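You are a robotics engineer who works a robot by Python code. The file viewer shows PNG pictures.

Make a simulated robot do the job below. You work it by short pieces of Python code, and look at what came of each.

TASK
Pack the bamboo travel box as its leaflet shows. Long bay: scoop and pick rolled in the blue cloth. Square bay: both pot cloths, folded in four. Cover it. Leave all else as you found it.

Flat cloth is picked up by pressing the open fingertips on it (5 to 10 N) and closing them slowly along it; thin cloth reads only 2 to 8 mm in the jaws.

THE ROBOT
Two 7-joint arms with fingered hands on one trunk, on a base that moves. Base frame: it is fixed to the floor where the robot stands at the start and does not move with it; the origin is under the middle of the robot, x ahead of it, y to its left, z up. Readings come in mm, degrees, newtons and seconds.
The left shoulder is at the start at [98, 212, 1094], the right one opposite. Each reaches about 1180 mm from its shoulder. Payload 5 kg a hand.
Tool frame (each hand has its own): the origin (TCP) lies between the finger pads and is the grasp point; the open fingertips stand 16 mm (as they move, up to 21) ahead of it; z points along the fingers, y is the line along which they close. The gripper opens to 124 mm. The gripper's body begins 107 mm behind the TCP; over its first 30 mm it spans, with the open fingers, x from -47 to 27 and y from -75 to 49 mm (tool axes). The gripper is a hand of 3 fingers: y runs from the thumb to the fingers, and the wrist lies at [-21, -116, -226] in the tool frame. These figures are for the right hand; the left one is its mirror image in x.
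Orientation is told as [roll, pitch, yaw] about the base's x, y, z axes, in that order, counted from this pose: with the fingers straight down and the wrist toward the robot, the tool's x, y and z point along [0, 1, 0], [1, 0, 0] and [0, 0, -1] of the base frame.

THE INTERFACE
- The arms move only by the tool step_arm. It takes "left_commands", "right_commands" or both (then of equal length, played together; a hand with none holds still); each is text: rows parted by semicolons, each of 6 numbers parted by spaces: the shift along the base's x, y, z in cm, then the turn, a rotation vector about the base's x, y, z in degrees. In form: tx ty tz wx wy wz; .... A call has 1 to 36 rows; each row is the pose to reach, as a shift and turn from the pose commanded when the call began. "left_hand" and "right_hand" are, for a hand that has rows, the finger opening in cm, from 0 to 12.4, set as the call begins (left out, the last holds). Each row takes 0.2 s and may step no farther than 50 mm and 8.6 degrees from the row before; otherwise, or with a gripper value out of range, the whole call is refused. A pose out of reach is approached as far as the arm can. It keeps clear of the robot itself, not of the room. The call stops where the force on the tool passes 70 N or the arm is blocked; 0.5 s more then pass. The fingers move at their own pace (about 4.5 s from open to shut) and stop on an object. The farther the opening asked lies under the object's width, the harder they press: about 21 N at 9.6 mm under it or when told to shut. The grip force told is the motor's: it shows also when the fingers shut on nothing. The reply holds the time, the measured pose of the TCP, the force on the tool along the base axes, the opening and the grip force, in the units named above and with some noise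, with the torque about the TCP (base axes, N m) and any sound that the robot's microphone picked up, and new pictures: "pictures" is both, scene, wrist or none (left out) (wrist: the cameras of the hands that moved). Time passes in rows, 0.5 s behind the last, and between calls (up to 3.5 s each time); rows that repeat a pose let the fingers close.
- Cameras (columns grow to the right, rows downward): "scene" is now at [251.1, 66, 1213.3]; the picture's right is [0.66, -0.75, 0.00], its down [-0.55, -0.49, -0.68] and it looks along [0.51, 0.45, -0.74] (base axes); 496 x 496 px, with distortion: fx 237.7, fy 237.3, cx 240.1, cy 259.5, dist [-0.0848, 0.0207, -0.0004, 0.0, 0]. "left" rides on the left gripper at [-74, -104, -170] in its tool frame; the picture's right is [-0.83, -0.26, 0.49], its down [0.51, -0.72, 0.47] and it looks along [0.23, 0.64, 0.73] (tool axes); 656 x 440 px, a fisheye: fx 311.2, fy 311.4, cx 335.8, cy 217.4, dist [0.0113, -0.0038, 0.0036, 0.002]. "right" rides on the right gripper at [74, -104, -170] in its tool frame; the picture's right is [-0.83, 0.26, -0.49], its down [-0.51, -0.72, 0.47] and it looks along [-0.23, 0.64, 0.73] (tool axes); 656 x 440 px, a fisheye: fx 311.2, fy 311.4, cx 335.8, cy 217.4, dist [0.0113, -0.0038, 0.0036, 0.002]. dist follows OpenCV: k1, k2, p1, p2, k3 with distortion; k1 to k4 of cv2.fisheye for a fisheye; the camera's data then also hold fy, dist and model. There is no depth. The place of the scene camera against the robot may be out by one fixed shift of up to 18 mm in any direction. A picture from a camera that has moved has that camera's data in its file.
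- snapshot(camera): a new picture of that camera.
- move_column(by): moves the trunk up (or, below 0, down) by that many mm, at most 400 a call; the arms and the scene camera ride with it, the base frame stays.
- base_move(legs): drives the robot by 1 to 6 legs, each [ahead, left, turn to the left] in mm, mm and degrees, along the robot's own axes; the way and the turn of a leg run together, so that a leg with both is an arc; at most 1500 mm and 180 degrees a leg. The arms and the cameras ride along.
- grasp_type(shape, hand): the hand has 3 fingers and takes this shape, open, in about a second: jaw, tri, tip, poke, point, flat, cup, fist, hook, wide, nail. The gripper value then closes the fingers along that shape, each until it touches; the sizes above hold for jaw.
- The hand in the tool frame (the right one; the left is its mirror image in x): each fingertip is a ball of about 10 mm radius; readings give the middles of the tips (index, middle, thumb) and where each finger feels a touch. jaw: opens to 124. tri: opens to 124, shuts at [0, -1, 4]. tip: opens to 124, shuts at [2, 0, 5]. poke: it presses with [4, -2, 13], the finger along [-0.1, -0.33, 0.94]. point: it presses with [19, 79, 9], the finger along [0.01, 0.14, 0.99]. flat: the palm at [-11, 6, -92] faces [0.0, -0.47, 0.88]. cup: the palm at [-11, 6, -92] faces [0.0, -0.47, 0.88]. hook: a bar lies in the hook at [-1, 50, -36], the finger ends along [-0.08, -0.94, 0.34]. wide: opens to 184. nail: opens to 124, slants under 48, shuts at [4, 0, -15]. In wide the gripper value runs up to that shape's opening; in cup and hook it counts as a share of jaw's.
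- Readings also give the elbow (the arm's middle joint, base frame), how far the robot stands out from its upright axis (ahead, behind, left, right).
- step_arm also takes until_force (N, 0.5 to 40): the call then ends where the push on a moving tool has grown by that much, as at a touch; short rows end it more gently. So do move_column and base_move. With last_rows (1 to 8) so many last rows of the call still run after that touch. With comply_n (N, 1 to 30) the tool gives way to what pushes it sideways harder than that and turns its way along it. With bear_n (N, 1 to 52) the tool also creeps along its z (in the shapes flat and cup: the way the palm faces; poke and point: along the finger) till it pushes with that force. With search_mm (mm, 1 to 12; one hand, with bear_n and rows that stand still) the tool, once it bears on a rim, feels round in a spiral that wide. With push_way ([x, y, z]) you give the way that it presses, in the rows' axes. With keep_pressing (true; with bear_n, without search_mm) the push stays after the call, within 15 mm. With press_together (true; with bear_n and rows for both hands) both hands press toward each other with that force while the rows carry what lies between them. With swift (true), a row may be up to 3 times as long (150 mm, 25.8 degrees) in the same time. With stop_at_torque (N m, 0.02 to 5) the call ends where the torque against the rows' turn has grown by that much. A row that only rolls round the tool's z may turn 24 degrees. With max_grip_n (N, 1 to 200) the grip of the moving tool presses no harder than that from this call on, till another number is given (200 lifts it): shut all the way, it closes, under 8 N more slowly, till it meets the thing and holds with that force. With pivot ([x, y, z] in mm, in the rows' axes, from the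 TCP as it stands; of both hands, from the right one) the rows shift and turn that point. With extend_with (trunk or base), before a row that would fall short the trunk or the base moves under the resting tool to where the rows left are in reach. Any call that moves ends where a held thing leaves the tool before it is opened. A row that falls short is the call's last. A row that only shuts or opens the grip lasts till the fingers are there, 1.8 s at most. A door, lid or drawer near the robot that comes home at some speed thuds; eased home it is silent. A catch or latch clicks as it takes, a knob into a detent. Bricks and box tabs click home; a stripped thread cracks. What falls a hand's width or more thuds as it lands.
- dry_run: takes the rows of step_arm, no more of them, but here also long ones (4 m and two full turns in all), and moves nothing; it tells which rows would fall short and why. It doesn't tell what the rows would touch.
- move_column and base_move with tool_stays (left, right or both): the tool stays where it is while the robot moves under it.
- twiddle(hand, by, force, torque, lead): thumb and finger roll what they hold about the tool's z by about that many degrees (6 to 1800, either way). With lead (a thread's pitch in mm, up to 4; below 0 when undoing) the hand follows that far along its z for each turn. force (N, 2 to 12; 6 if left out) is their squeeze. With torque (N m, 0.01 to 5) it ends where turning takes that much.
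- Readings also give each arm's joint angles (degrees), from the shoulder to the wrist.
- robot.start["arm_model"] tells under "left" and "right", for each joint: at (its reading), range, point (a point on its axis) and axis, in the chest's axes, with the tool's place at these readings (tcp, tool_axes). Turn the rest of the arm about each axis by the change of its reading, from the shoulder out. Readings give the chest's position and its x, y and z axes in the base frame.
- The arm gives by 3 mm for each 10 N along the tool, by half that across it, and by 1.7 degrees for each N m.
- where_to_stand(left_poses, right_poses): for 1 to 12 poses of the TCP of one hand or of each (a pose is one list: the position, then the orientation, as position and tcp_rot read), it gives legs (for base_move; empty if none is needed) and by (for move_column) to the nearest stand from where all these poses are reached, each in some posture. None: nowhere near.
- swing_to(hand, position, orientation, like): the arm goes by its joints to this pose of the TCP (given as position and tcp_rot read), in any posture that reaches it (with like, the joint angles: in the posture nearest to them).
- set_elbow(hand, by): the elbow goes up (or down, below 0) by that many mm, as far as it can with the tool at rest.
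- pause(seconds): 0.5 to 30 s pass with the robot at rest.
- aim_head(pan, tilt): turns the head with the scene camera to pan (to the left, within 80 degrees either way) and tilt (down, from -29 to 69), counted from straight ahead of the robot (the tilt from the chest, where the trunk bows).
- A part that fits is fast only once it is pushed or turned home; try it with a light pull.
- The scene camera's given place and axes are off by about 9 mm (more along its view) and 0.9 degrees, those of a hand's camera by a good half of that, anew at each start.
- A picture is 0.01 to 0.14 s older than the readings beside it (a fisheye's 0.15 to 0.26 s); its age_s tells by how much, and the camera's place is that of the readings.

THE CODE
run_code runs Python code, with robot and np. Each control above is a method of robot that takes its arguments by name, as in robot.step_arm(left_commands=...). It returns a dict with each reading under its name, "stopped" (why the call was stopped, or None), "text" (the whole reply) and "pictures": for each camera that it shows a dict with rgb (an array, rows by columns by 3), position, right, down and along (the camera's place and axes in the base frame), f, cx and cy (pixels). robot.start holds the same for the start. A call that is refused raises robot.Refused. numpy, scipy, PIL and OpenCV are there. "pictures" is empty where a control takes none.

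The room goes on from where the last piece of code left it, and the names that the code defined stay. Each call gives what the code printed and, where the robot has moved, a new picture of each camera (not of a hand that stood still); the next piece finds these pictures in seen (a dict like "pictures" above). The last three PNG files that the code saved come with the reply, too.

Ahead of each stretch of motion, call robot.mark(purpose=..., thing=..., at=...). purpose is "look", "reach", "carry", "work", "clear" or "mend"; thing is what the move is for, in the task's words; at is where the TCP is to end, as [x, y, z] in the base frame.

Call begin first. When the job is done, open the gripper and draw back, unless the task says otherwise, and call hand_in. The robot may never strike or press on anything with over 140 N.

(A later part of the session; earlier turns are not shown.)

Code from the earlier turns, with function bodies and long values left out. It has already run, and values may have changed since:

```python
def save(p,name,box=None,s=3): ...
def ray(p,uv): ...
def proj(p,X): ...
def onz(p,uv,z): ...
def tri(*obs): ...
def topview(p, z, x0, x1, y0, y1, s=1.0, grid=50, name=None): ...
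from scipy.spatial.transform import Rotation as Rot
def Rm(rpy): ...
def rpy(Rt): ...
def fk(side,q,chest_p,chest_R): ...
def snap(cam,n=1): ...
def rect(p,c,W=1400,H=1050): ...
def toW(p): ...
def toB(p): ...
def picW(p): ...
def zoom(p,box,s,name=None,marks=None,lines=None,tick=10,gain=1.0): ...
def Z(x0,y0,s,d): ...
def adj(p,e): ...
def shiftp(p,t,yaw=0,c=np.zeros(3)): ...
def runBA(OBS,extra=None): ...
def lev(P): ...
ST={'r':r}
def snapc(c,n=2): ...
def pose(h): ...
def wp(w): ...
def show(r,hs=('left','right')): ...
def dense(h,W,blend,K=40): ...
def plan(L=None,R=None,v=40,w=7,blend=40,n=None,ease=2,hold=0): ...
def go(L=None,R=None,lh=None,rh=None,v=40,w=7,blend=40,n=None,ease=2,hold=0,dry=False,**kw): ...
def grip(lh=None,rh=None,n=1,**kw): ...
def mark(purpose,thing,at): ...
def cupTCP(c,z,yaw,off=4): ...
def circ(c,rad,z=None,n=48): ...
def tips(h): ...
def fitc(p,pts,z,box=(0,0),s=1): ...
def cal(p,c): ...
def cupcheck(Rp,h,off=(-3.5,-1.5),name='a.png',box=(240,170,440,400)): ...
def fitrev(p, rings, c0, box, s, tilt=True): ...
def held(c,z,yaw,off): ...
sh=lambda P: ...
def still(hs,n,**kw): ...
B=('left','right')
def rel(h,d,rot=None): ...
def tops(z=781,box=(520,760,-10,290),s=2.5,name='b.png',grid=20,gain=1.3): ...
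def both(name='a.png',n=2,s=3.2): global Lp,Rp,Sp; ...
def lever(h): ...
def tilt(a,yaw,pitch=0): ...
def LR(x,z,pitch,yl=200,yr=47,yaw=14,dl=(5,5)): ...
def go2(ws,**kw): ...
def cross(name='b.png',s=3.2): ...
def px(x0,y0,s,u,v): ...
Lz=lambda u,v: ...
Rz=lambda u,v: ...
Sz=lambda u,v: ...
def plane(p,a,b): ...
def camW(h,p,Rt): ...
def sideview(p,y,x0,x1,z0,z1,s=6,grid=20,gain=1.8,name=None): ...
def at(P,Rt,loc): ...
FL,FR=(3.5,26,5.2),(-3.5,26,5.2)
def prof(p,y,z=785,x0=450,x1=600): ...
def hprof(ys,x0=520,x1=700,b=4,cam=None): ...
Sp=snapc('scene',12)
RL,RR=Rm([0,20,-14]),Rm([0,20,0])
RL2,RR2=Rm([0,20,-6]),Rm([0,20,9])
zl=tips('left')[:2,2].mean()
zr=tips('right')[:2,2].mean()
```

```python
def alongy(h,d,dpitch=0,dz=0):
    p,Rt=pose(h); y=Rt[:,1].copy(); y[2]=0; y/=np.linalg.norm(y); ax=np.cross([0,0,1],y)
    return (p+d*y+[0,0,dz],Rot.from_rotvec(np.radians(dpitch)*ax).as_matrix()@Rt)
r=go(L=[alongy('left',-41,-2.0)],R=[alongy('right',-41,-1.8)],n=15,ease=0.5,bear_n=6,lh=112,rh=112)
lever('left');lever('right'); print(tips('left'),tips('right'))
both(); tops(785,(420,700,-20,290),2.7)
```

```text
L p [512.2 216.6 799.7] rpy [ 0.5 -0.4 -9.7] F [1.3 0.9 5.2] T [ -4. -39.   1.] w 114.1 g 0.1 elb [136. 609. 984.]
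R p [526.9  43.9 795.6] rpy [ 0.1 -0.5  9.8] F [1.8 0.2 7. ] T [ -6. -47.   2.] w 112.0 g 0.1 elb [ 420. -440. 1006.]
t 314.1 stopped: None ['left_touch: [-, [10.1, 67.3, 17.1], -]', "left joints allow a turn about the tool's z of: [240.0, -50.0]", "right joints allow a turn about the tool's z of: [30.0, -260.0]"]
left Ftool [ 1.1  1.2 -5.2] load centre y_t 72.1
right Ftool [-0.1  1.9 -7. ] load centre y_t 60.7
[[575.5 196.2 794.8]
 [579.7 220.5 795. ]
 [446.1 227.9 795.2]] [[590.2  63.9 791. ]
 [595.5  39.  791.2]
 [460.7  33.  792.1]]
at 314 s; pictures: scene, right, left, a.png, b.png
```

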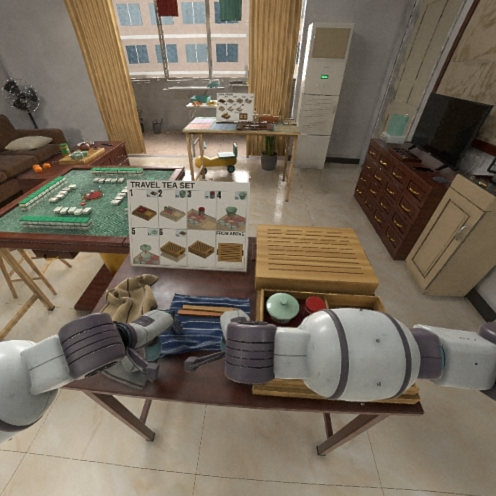

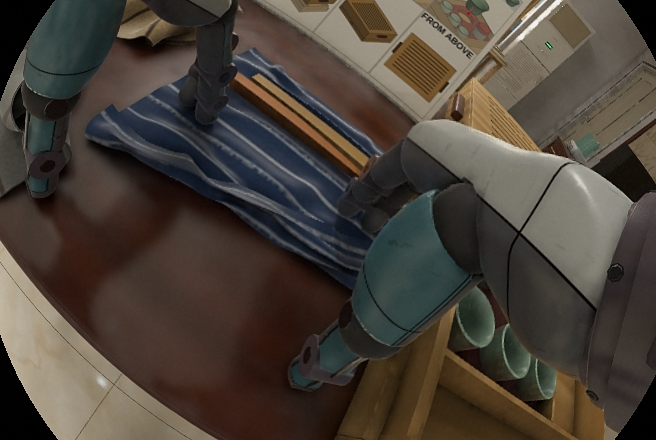

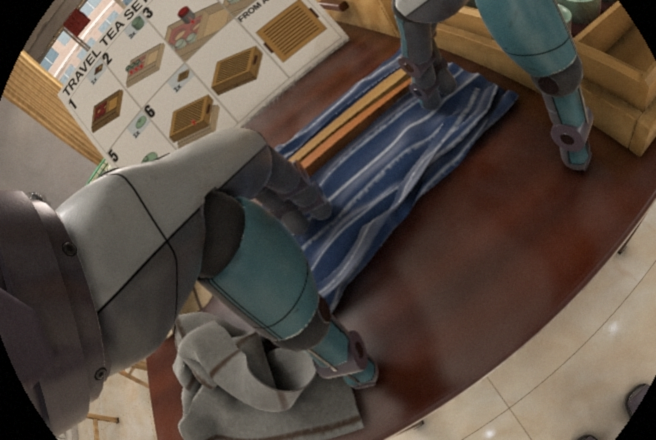

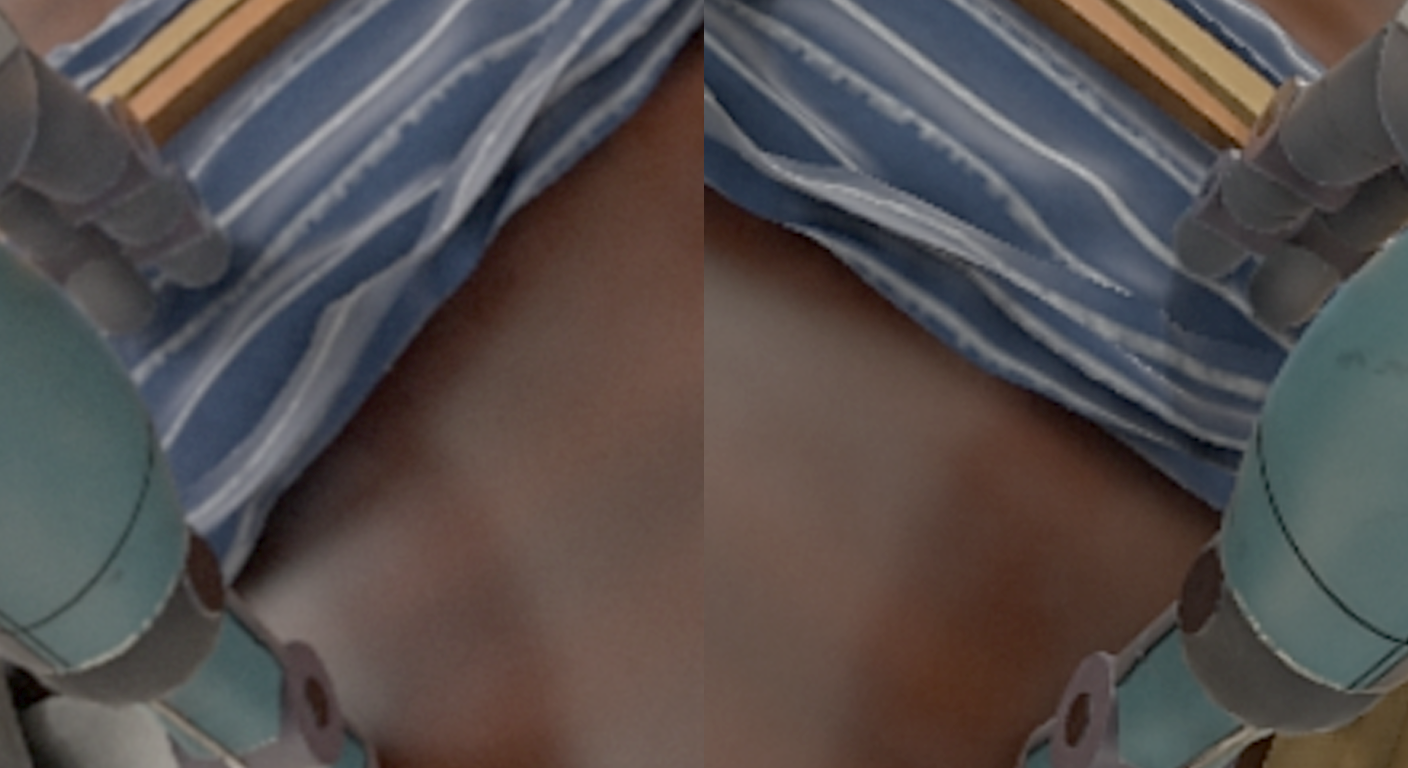

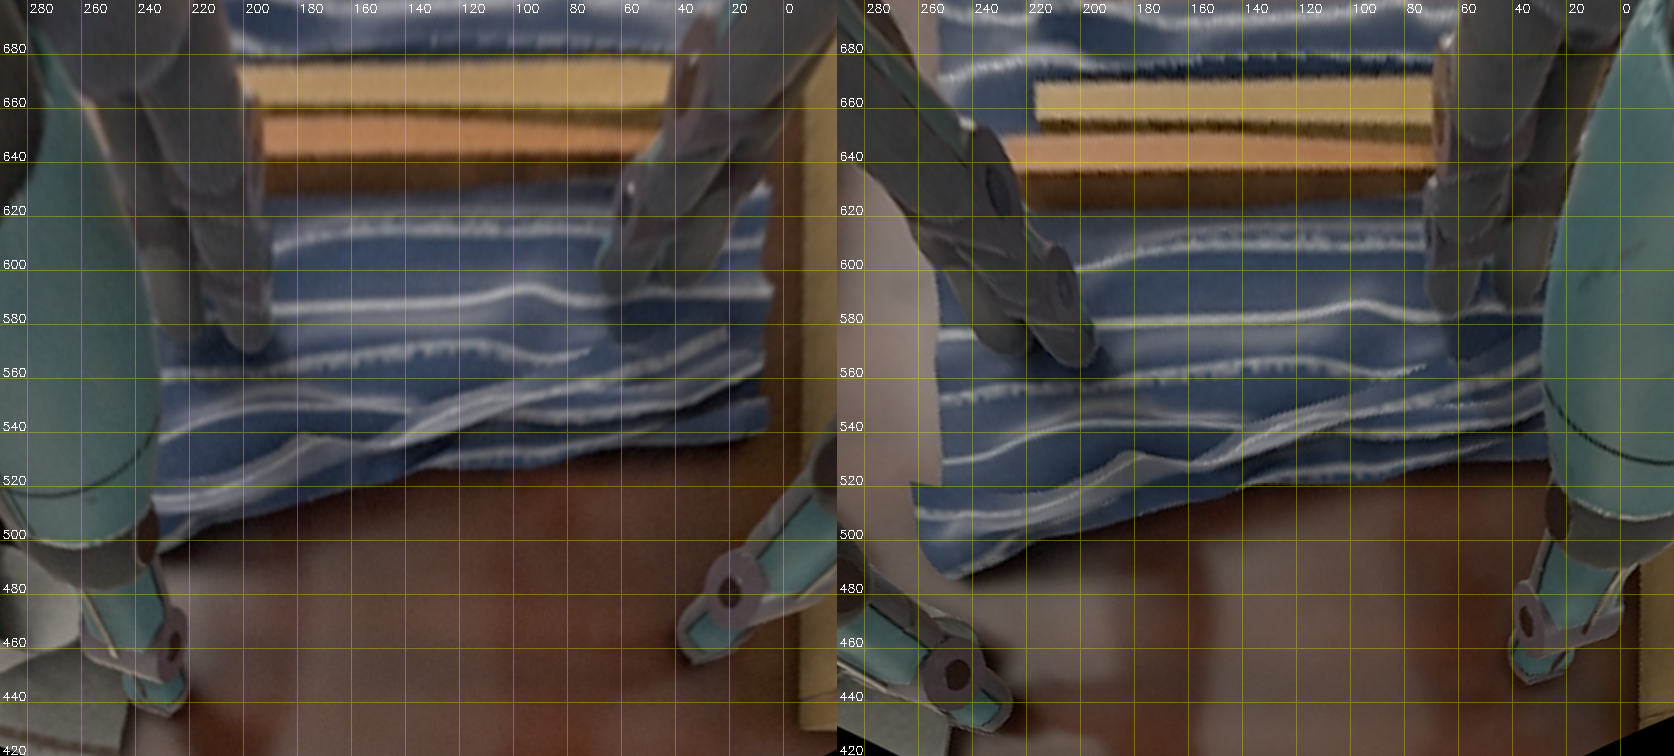

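```python
Lp=snapc('left',10); Rp=snapc('right',10); Sp=snapc('scene',10)
zoom(Lp,(400,55,530,185),9,'a.png',gain=1.8,tick=0)
zoom(Rp,(75,85,260,235),7,'b.png',gain=1.8,tick=0)
```

```text
at 314 s; pictures: a.png, b.png
```

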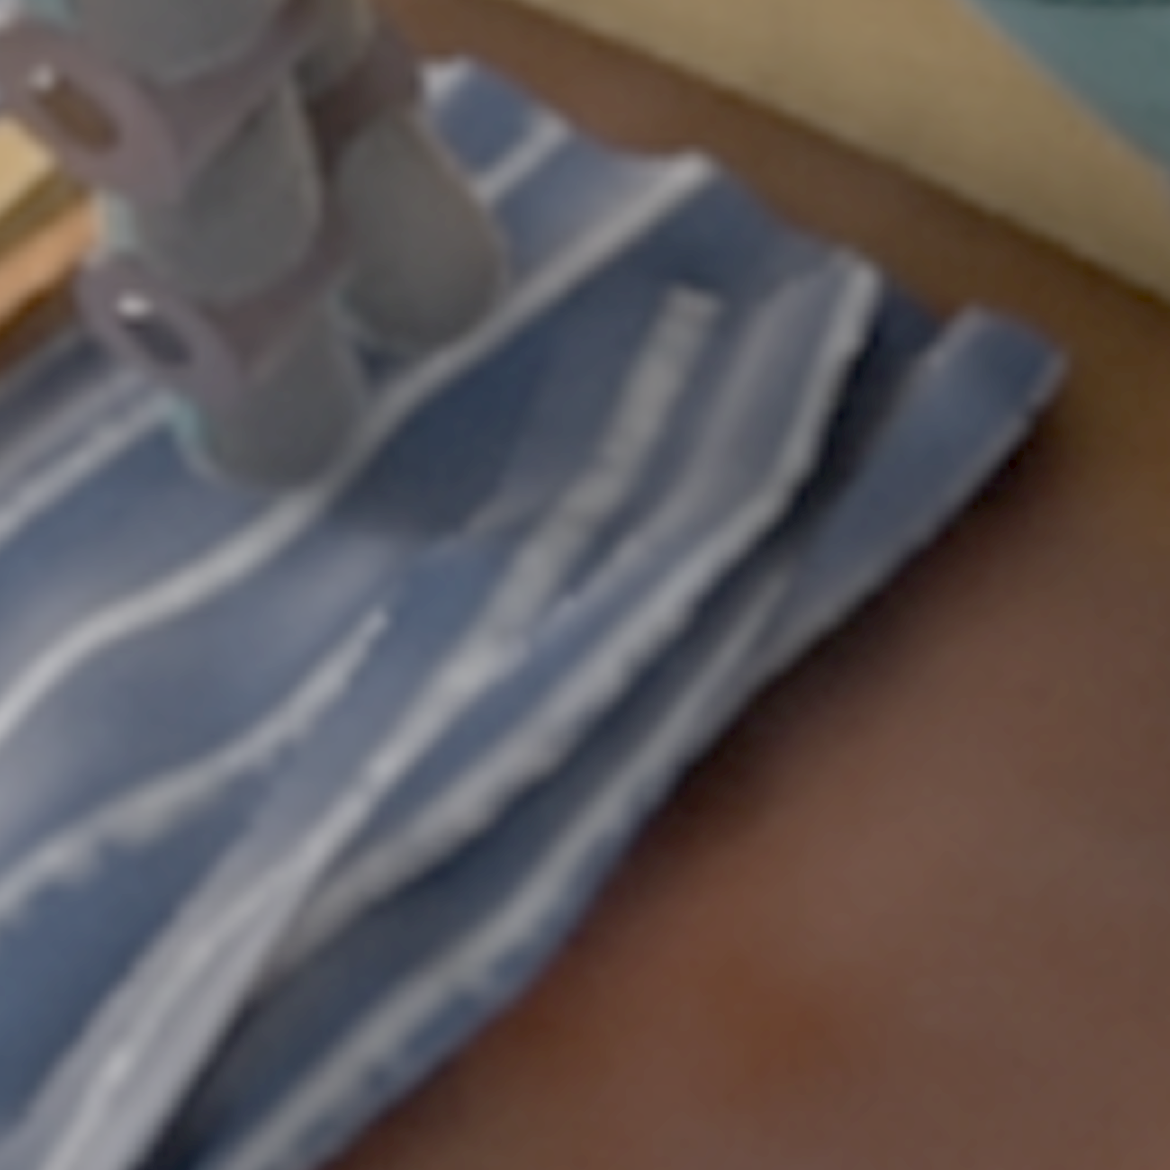

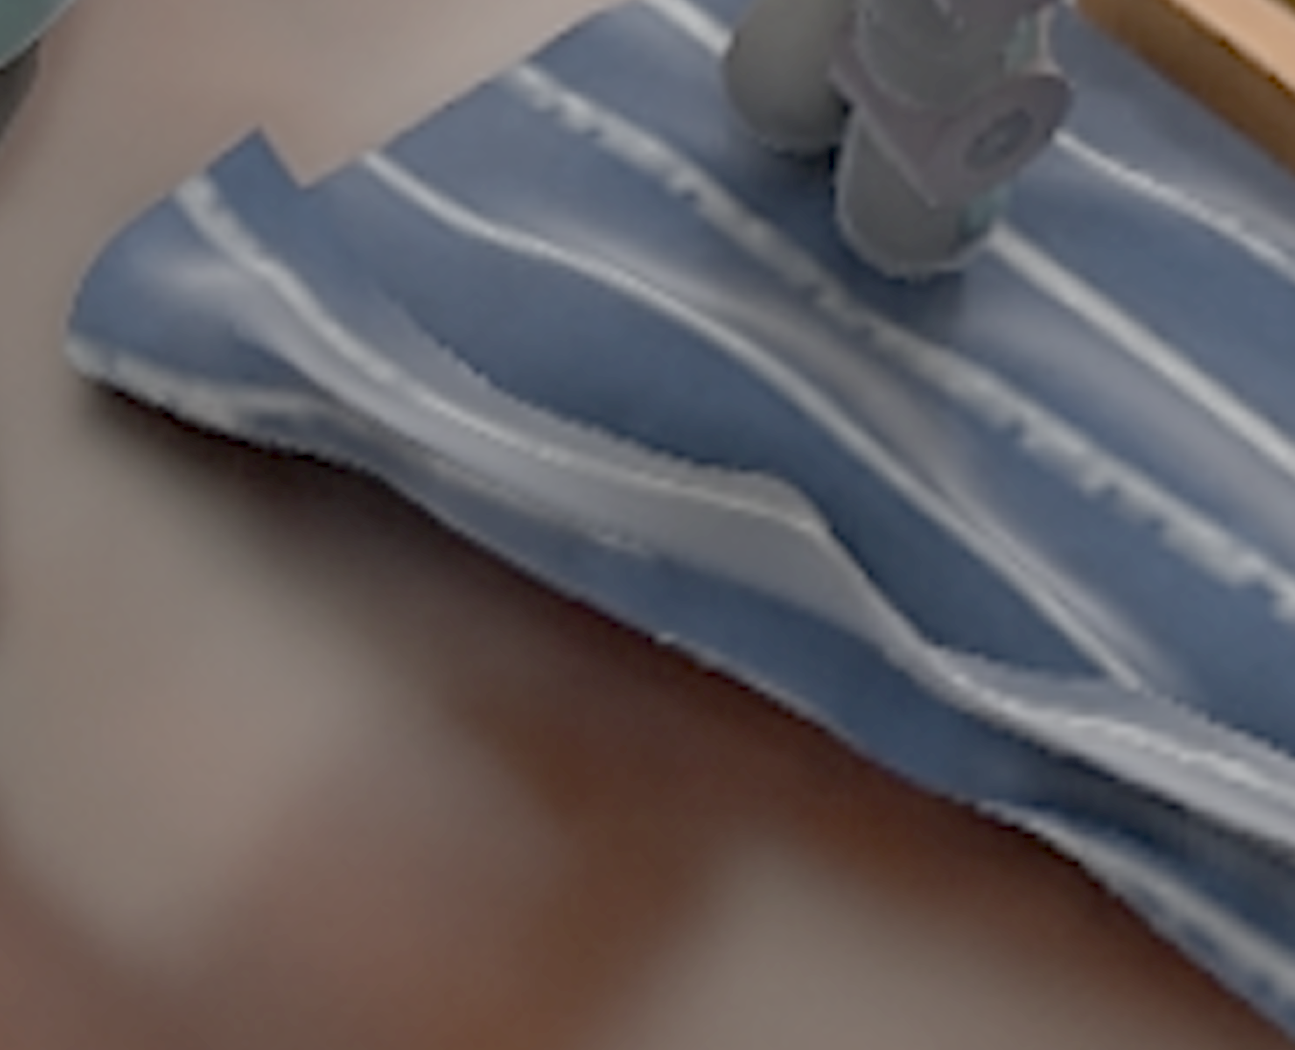

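```python
def setp(h,P,pitch,yaw): return (np.array(P,float),Rm([0,pitch,yaw]))
r=go(L=[[514,216,820,0,1,-8],[548,213,826,0,1,-6],[549,213,826,0,1,-6]],R=[[529,46,816,0,1,8],[574,52,822,0,1,6],[575,52,822,0,1,6]],n=13,blend=8,ease=1.5,lh=30,rh=30)
both(); tops(785,(440,700,-20,290),2.7); print(tips('left'),tips('right'))
```

```text
L p [547.1 213.3 823.3] rpy [-0.3  2.2 -6. ] F [ 0.1 -0.  -0.3] T [-2.  0.  0.] w 30.1 g 0.1 elb [175. 589. 967.]
R p [573.4  50.6 818.5] rpy [-0.3  2.   6.3] F [-0.1  0.2  0.2] T [-2. -2.  0.] w 30.3 g 0.0 elb [ 439. -423. 1020.]
t 317.0 stopped: None ["left joints allow a turn about the tool's z of: [240.0, -40.0]", "right joints allow a turn about the tool's z of: [80.0, -250.0]"]
[[569.2 202.1 818.1]
 [573.5 226.8 817.2]
 [521.9 215.7 821. ]] [[597.   61.6 812.8]
 [600.9  38.1 813.3]
 [547.5  47.7 815.3]]
at 317 s; pictures: scene, right, left, a.png, b.png
```

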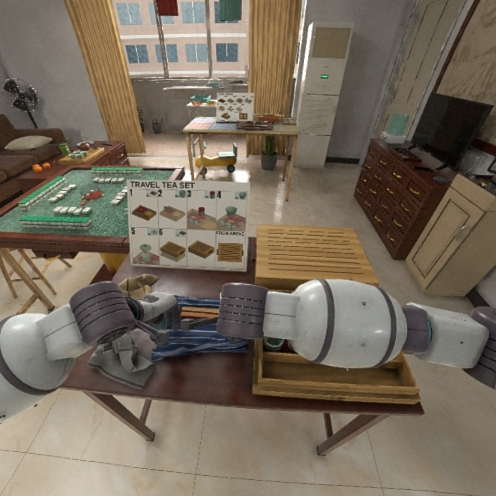

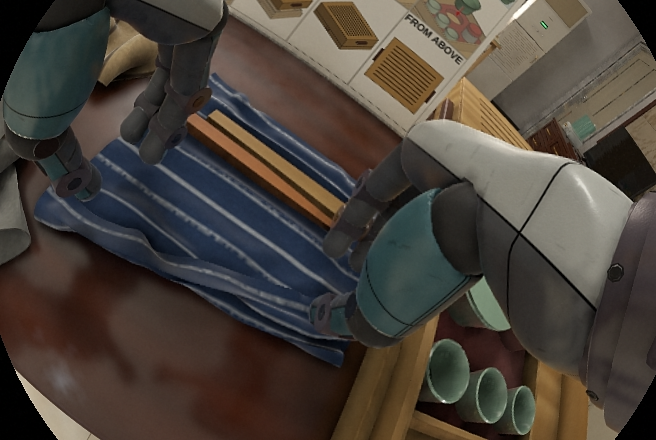

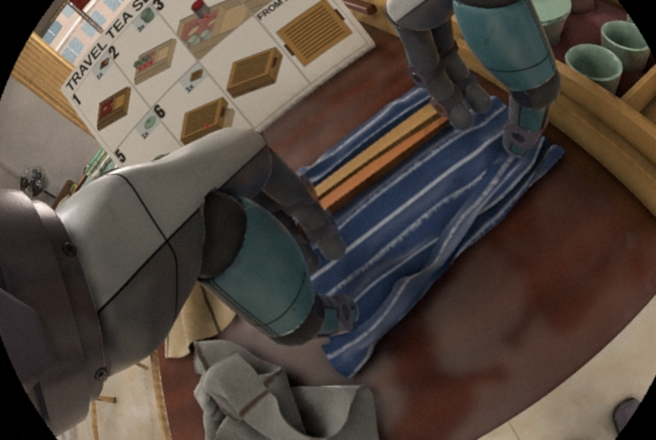

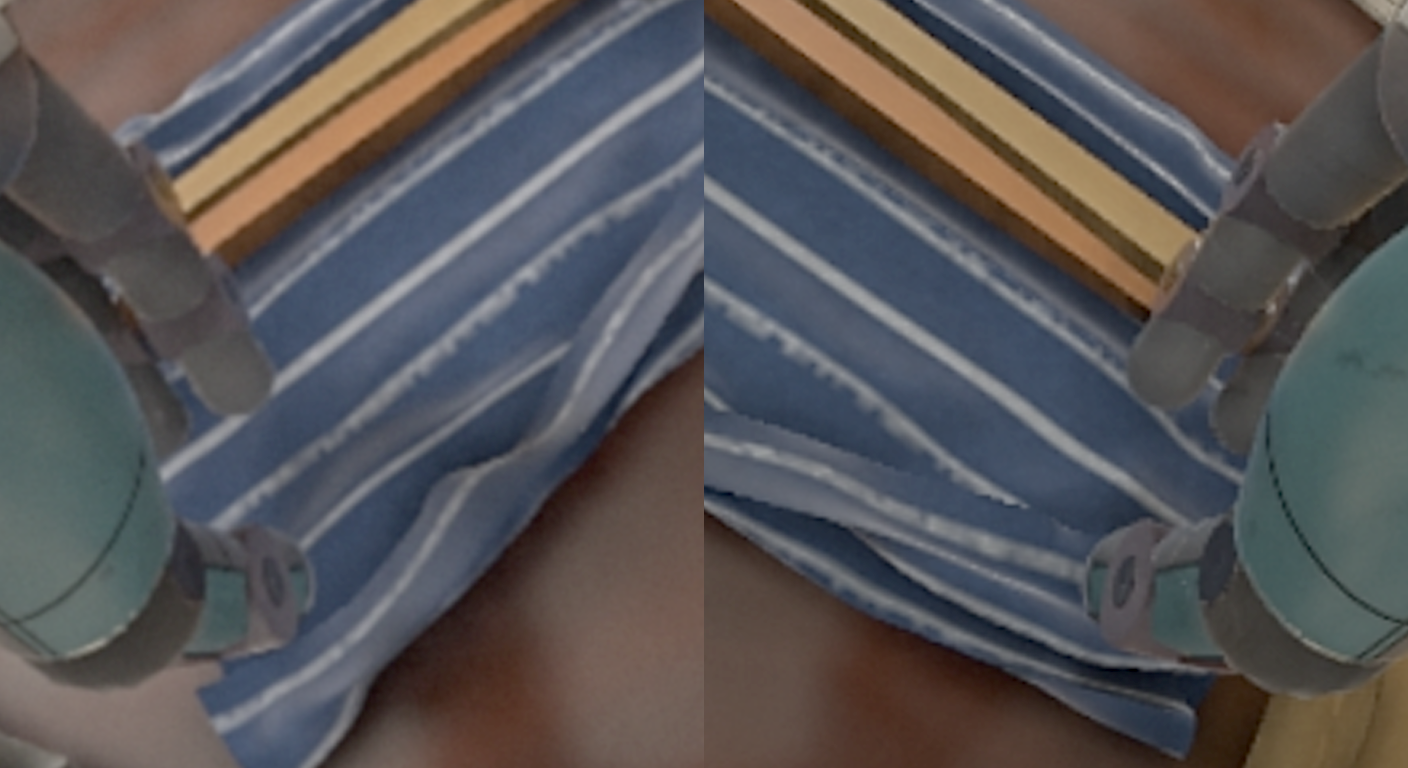

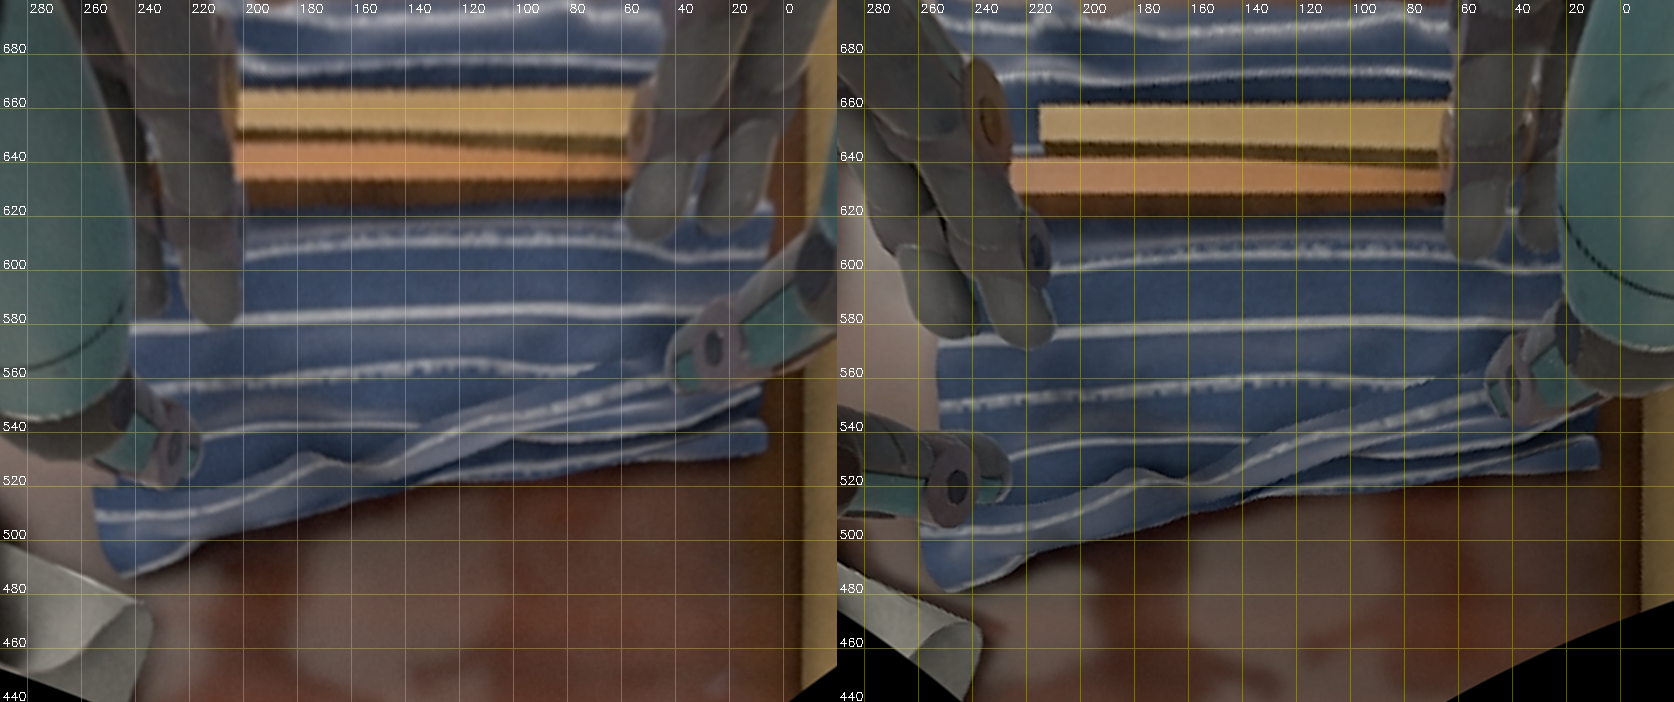

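```python
r=go(L=[[537,210,802,0,0.9,-6]],R=[[579,51,798,0,0.9,6]],n=5,ease=1.5)
r=still(B,3,bear_n=12)
eL,eR=lever('left'),lever('right'); print(tips('left'),tips('right'))
both()
```

```text
L p [537.2 210.6 801.7] rpy [ 0.   0.9 -5.9] F [ 0.2  0.3 -0.1] T [-5.  2. -2.] w 30.1 g 0.1 elb [158. 588. 960.]
R p [579.   51.3 797.2] rpy [0.1 1.  5.9] F [0.  0.2 0. ] T [-3.  1.  1.] w 30.3 g 0.0 elb [ 434. -424. 1011.]
t 318.3 stopped: None ["left joints allow a turn about the tool's z of: [240.0, -40.0]", "right joints allow a turn about the tool's z of: [80.0, -250.0]"]
L p [537.2 210.2 799.9] rpy [-0.1  0.5 -5.9] F [ 0.7  1.6 12.8] T [-14.  -0.  -3.] w 31.0 g 0.0 elb [157. 587. 959.]
R p [579.2  51.6 795.4] rpy [0.4 0.4 5.8] F [ 0.3 -0.9 12.9] T [ 2. -7. -2.] w 30.8 g 0.1 elb [ 432. -423. 1009.]
t 319.5 stopped: None ['left_touch: [[-12.8, 25.2, 16.1], -, -]', 'right_touch: [[13.3, 24.4, 16.2], -, [5.3, -29.9, 16.7]]', "left joints allow a turn about the tool's z of: [240.0, -40.0]", "right joints allow a turn about the tool's z of: [80.0, -250.0]"]
left Ftool [  1.6   0.5 -12.8] load centre y_t 0.7
right Ftool [ -0.8   0.1 -12.9] load centre y_t 5.7
[[559.7 200.6 795.1]
 [564.  223.8 795.4]
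 [511.3 212.6 797. ]] [[602.5  61.4 790.4]
 [606.8  39.  790.7]
 [553.1  49.1 792.5]]
at 319 s; pictures: scene, right, left, a.png
```

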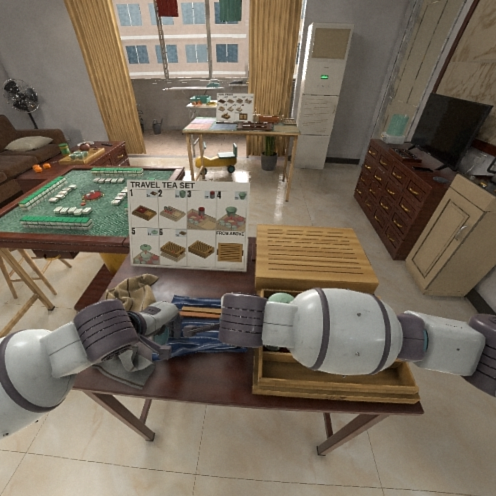

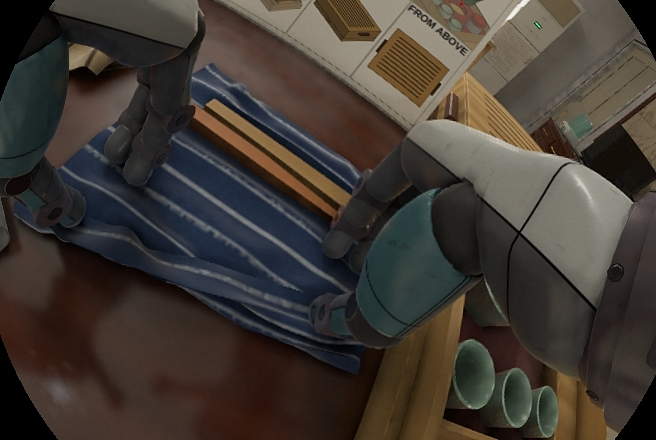

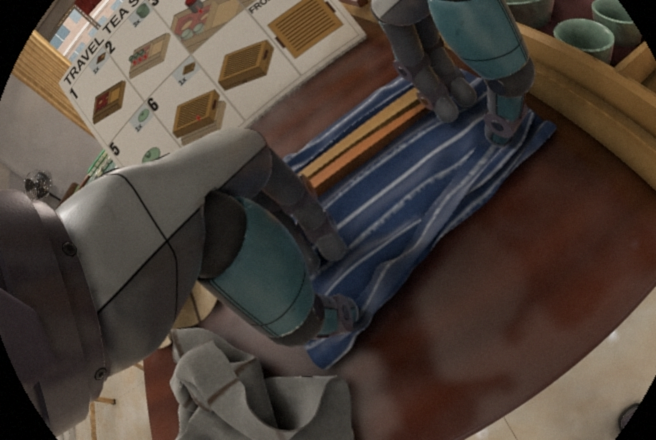

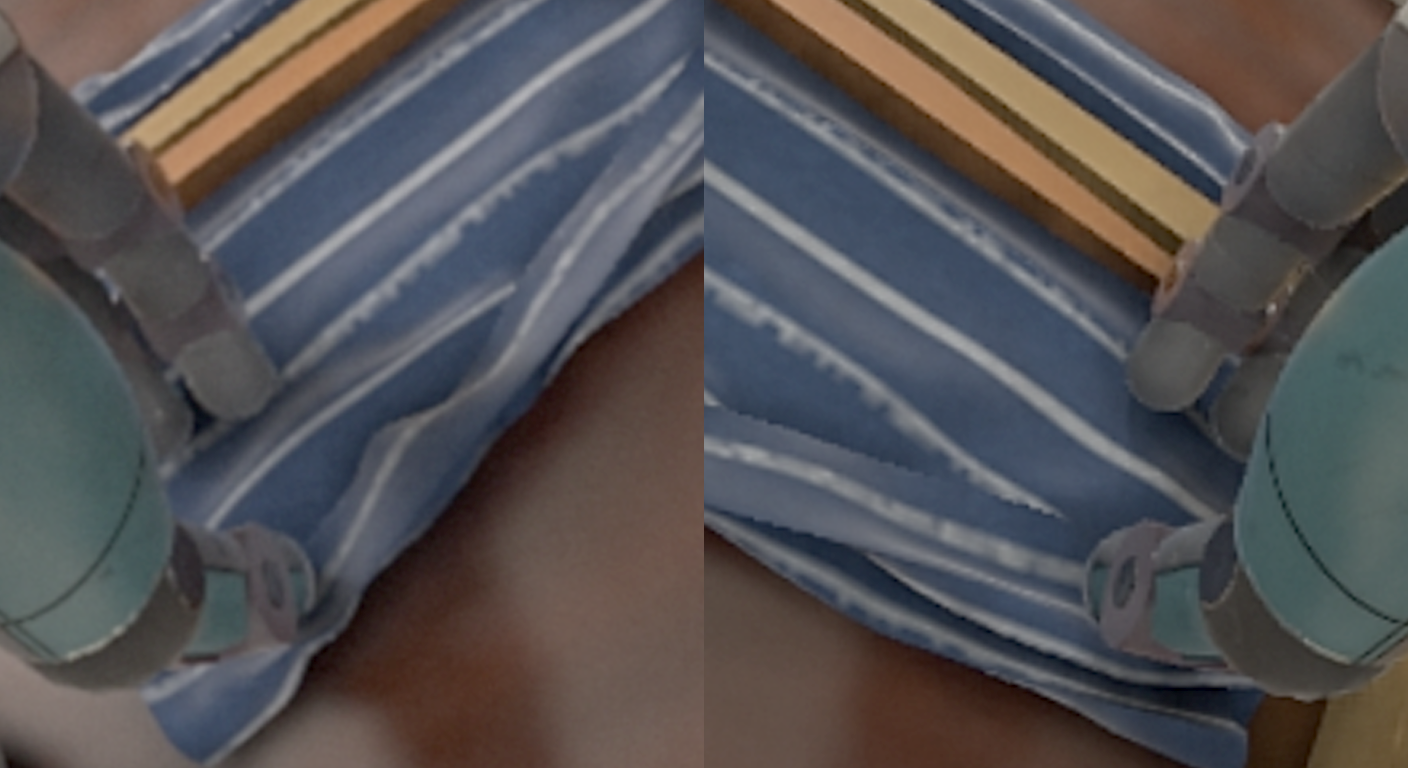

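```python
r=go(L=[alongy('left',-20,-0.9)],R=[alongy('right',-20,-0.9)],n=7,ease=0.5,bear_n=12,lh=70,rh=70)
eL,eR=lever('left'),lever('right'); print(tips('left'),tips('right'))
both(); tops(785,(420,680,-20,290),2.7)
```

```text
L p [518.4 211.5 799.3] rpy [-0.2 -0.6 -5.9] F [ 2.7 -1.1 12.2] T [-12.   0.  -1.] w 48.8 g 1.9 elb [139. 596. 966.]
R p [559.8  50.  795.3] rpy [ 0.4 -0.5  5.8] F [ 1.6  1.5 12.1] T [-1.  4. -1.] w 48.3 g 1.5 elb [ 425. -427. 1002.]
t 321.4 stopped: None ['left_touch: [[-12.7, 39.1, 15.8], -, [-6.7, -32.4, 16.3]]', 'right_touch: [[13.5, 36.9, 15.9], -, [5.9, -31.0, 15.5]]', "left joints allow a turn about the tool's z of: [250.0, -40.0]", "right joints allow a turn about the tool's z of: [80.0, -260.0]"]
left Ftool [ -0.8   3.  -12.2] load centre y_t -3.0
right Ftool [  1.4   1.9 -12.1] load centre y_t -6.0
[[555.  200.  794.8]
 [551.8 223.  795.4]
 [490.4 213.7 795.7]] [[594.5  61.4 790.3]
 [597.9  39.  791.6]
 [533.   48.  792.3]]
at 322 s; pictures: scene, right, left, a.png, b.png
```

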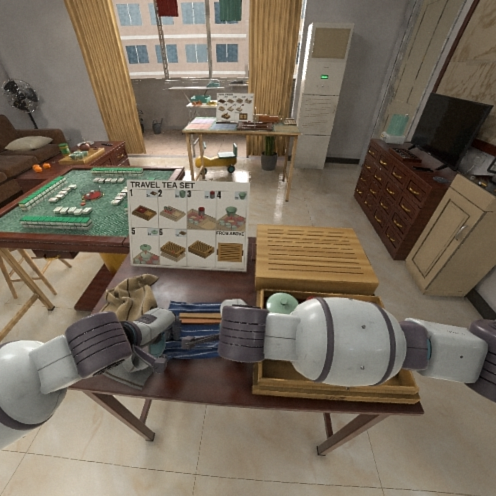

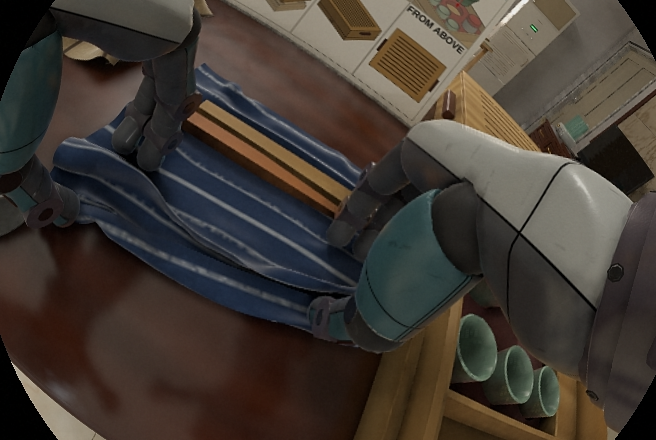

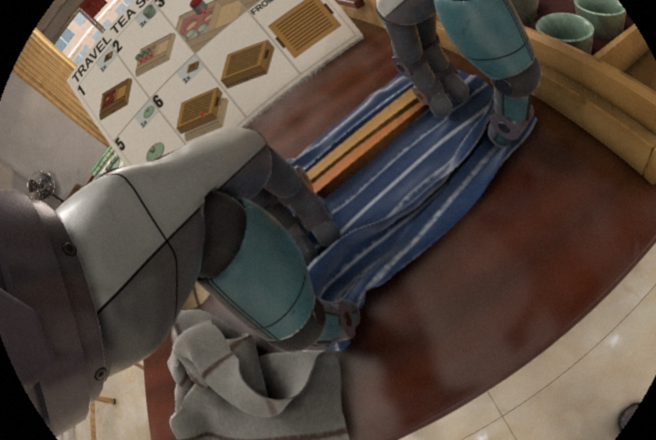

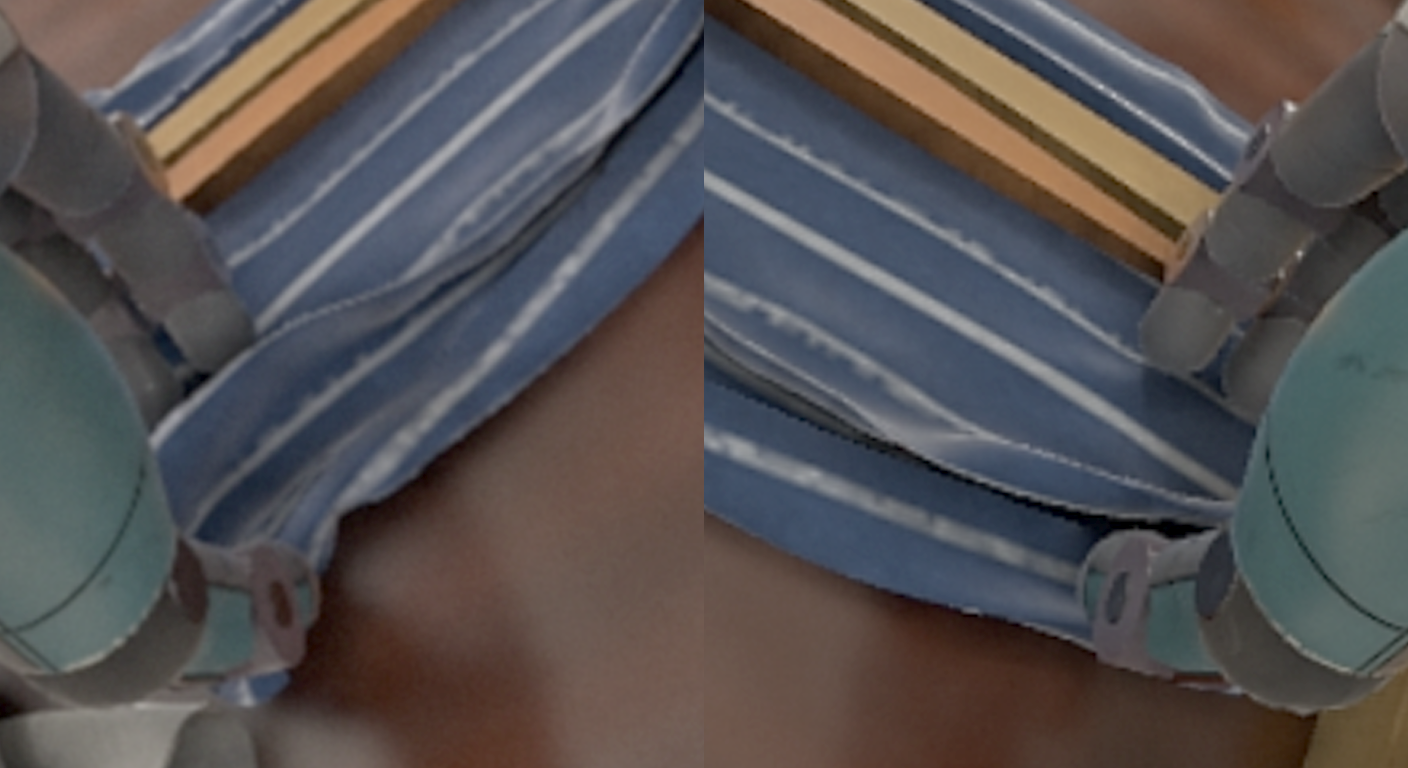

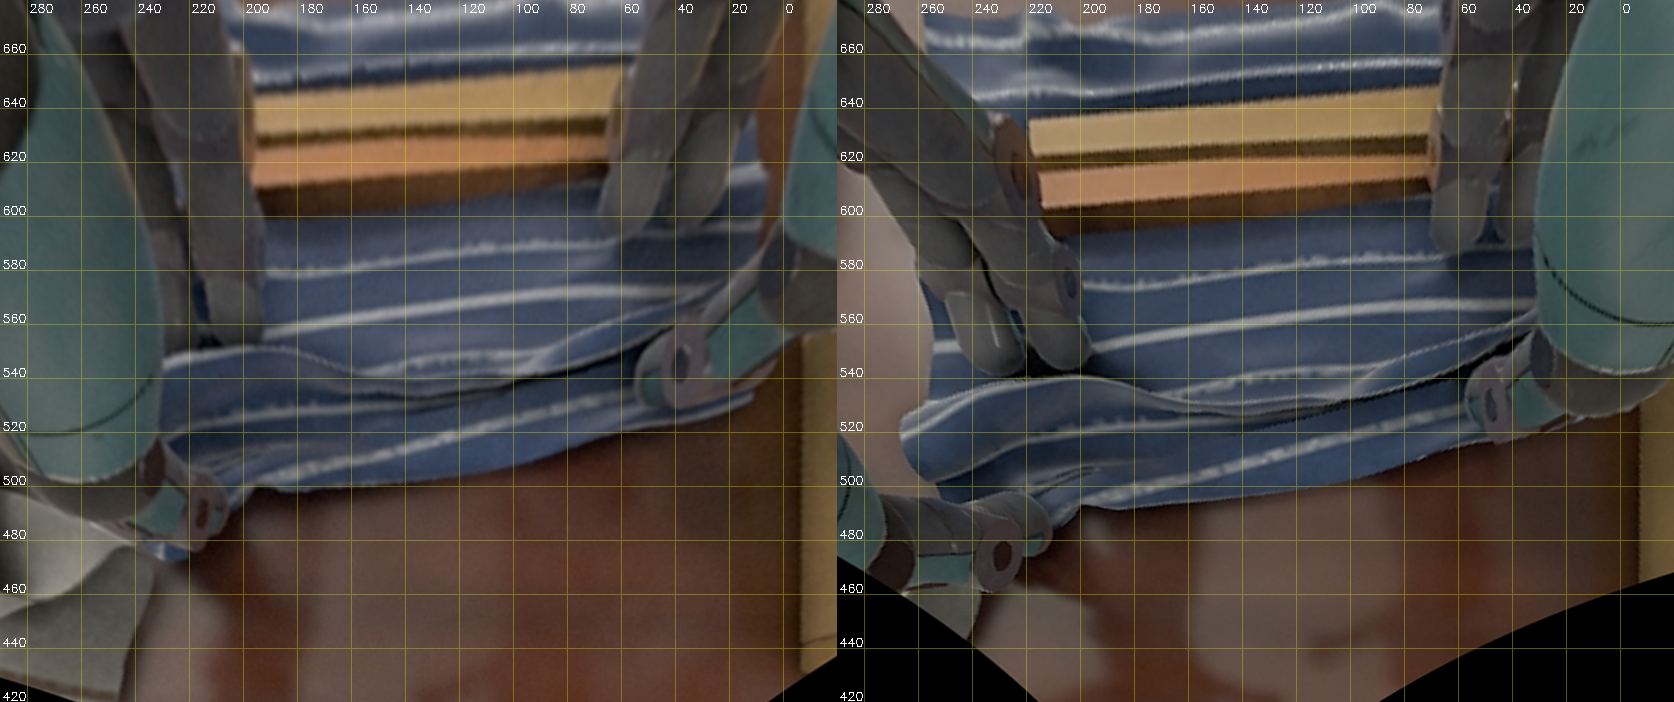

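```python
print(ST['r']['trunk travel left (down, up)'])
def aboutthumb(h,d,dpitch):
    p,Rt=pose(h); T=tips(h)[2]; y=Rt[:,1].copy(); y[2]=0; y/=np.linalg.norm(y); ax=np.cross([0,0,1],y)
    M=Rot.from_rotvec(np.radians(dpitch)*ax).as_matrix(); return (T+M@(p-T)+np.array(d,float),M@Rt)
Lw=[aboutthumb('left',[-2,0,0.5],-11),aboutthumb('left',[-34,-2,0.5],-12)]; Rw=[aboutthumb('right',[-2,0,0.5],-11),aboutthumb('right',[-50,2,0.5],-12)]
go(L=Lw,R=Rw,n=10,blend=2,ease=1,dry=True)
```

```text
[-437.0, 126.0]
DRY [10, 10] every row is in reach
left fingertips at the last pose, as now bent (base frame): [[925.0, 771.0, 802.0], [947.0, 779.0, 801.0], [925.0, 836.0, 790.0]]
right fingertips at the last pose, as now bent (base frame): [[797.0, 720.0, 797.0], [776.0, 712.0, 797.0], [772.0, 777.0, 786.0]]
at 322 s; pictures: scene
```

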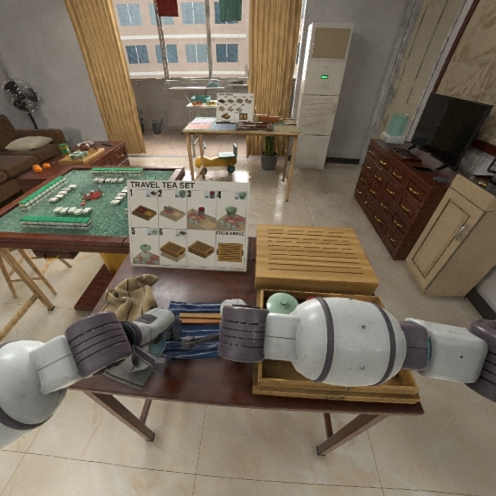

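```python
Lw=[aboutthumb('left',[-2,0,3],-11),aboutthumb('left',[-34,-2,3],-12)]; Rw=[aboutthumb('right',[-2,0,3],-11),aboutthumb('right',[-50,2,3],-12)]
r=go(L=Lw,R=Rw,n=10,blend=2,ease=1,bear_n=4,push_way=[0,0,-1],lh=50,rh=50)
print(tips('left'),tips('right'))
both(); tops(785,(420,700,-20,290),2.7)
```

```text
L p [485.9 210.7 807.5] rpy [  0.2 -12.   -6.2] F [1.9 0.7 6.2] T [-3. 27. -9.] w 51.1 g 0.1 elb [ 80. 614. 983.]
R p [508.7  51.4 804.4] rpy [  0.  -12.1   5.6] F [ 1.9 -0.2  6.1] T [ 3. 16.  3.] w 50.7 g 0.1 elb [ 402. -424.  969.]
t 324.1 stopped: None ['left_touch: [-, -, [-5.1, -41.3, 16.0]]', 'left hand out of reach, approached as far as the arm can: row 10 (row 10: joint 4 at its end (1 is at the shoulder); short by 2.0 mm and 0.0 degrees)', 'right_touch: [-, -, [5.8, -41.1, 16.3]]', "left joints allow a turn about the tool's z of: [280.0, 0.0]", "right joints allow a turn about the tool's z of: [60.0, -100.0]"]
[[519.9 199.5 809.8]
 [521.2 222.  810.1]
 [451.4 214.2 796.8]] [[543.8  62.6 806.6]
 [544.1  39.4 807.4]
 [473.8  48.4 792.4]]
at 324 s; pictures: scene, right, left, a.png, b.png
```

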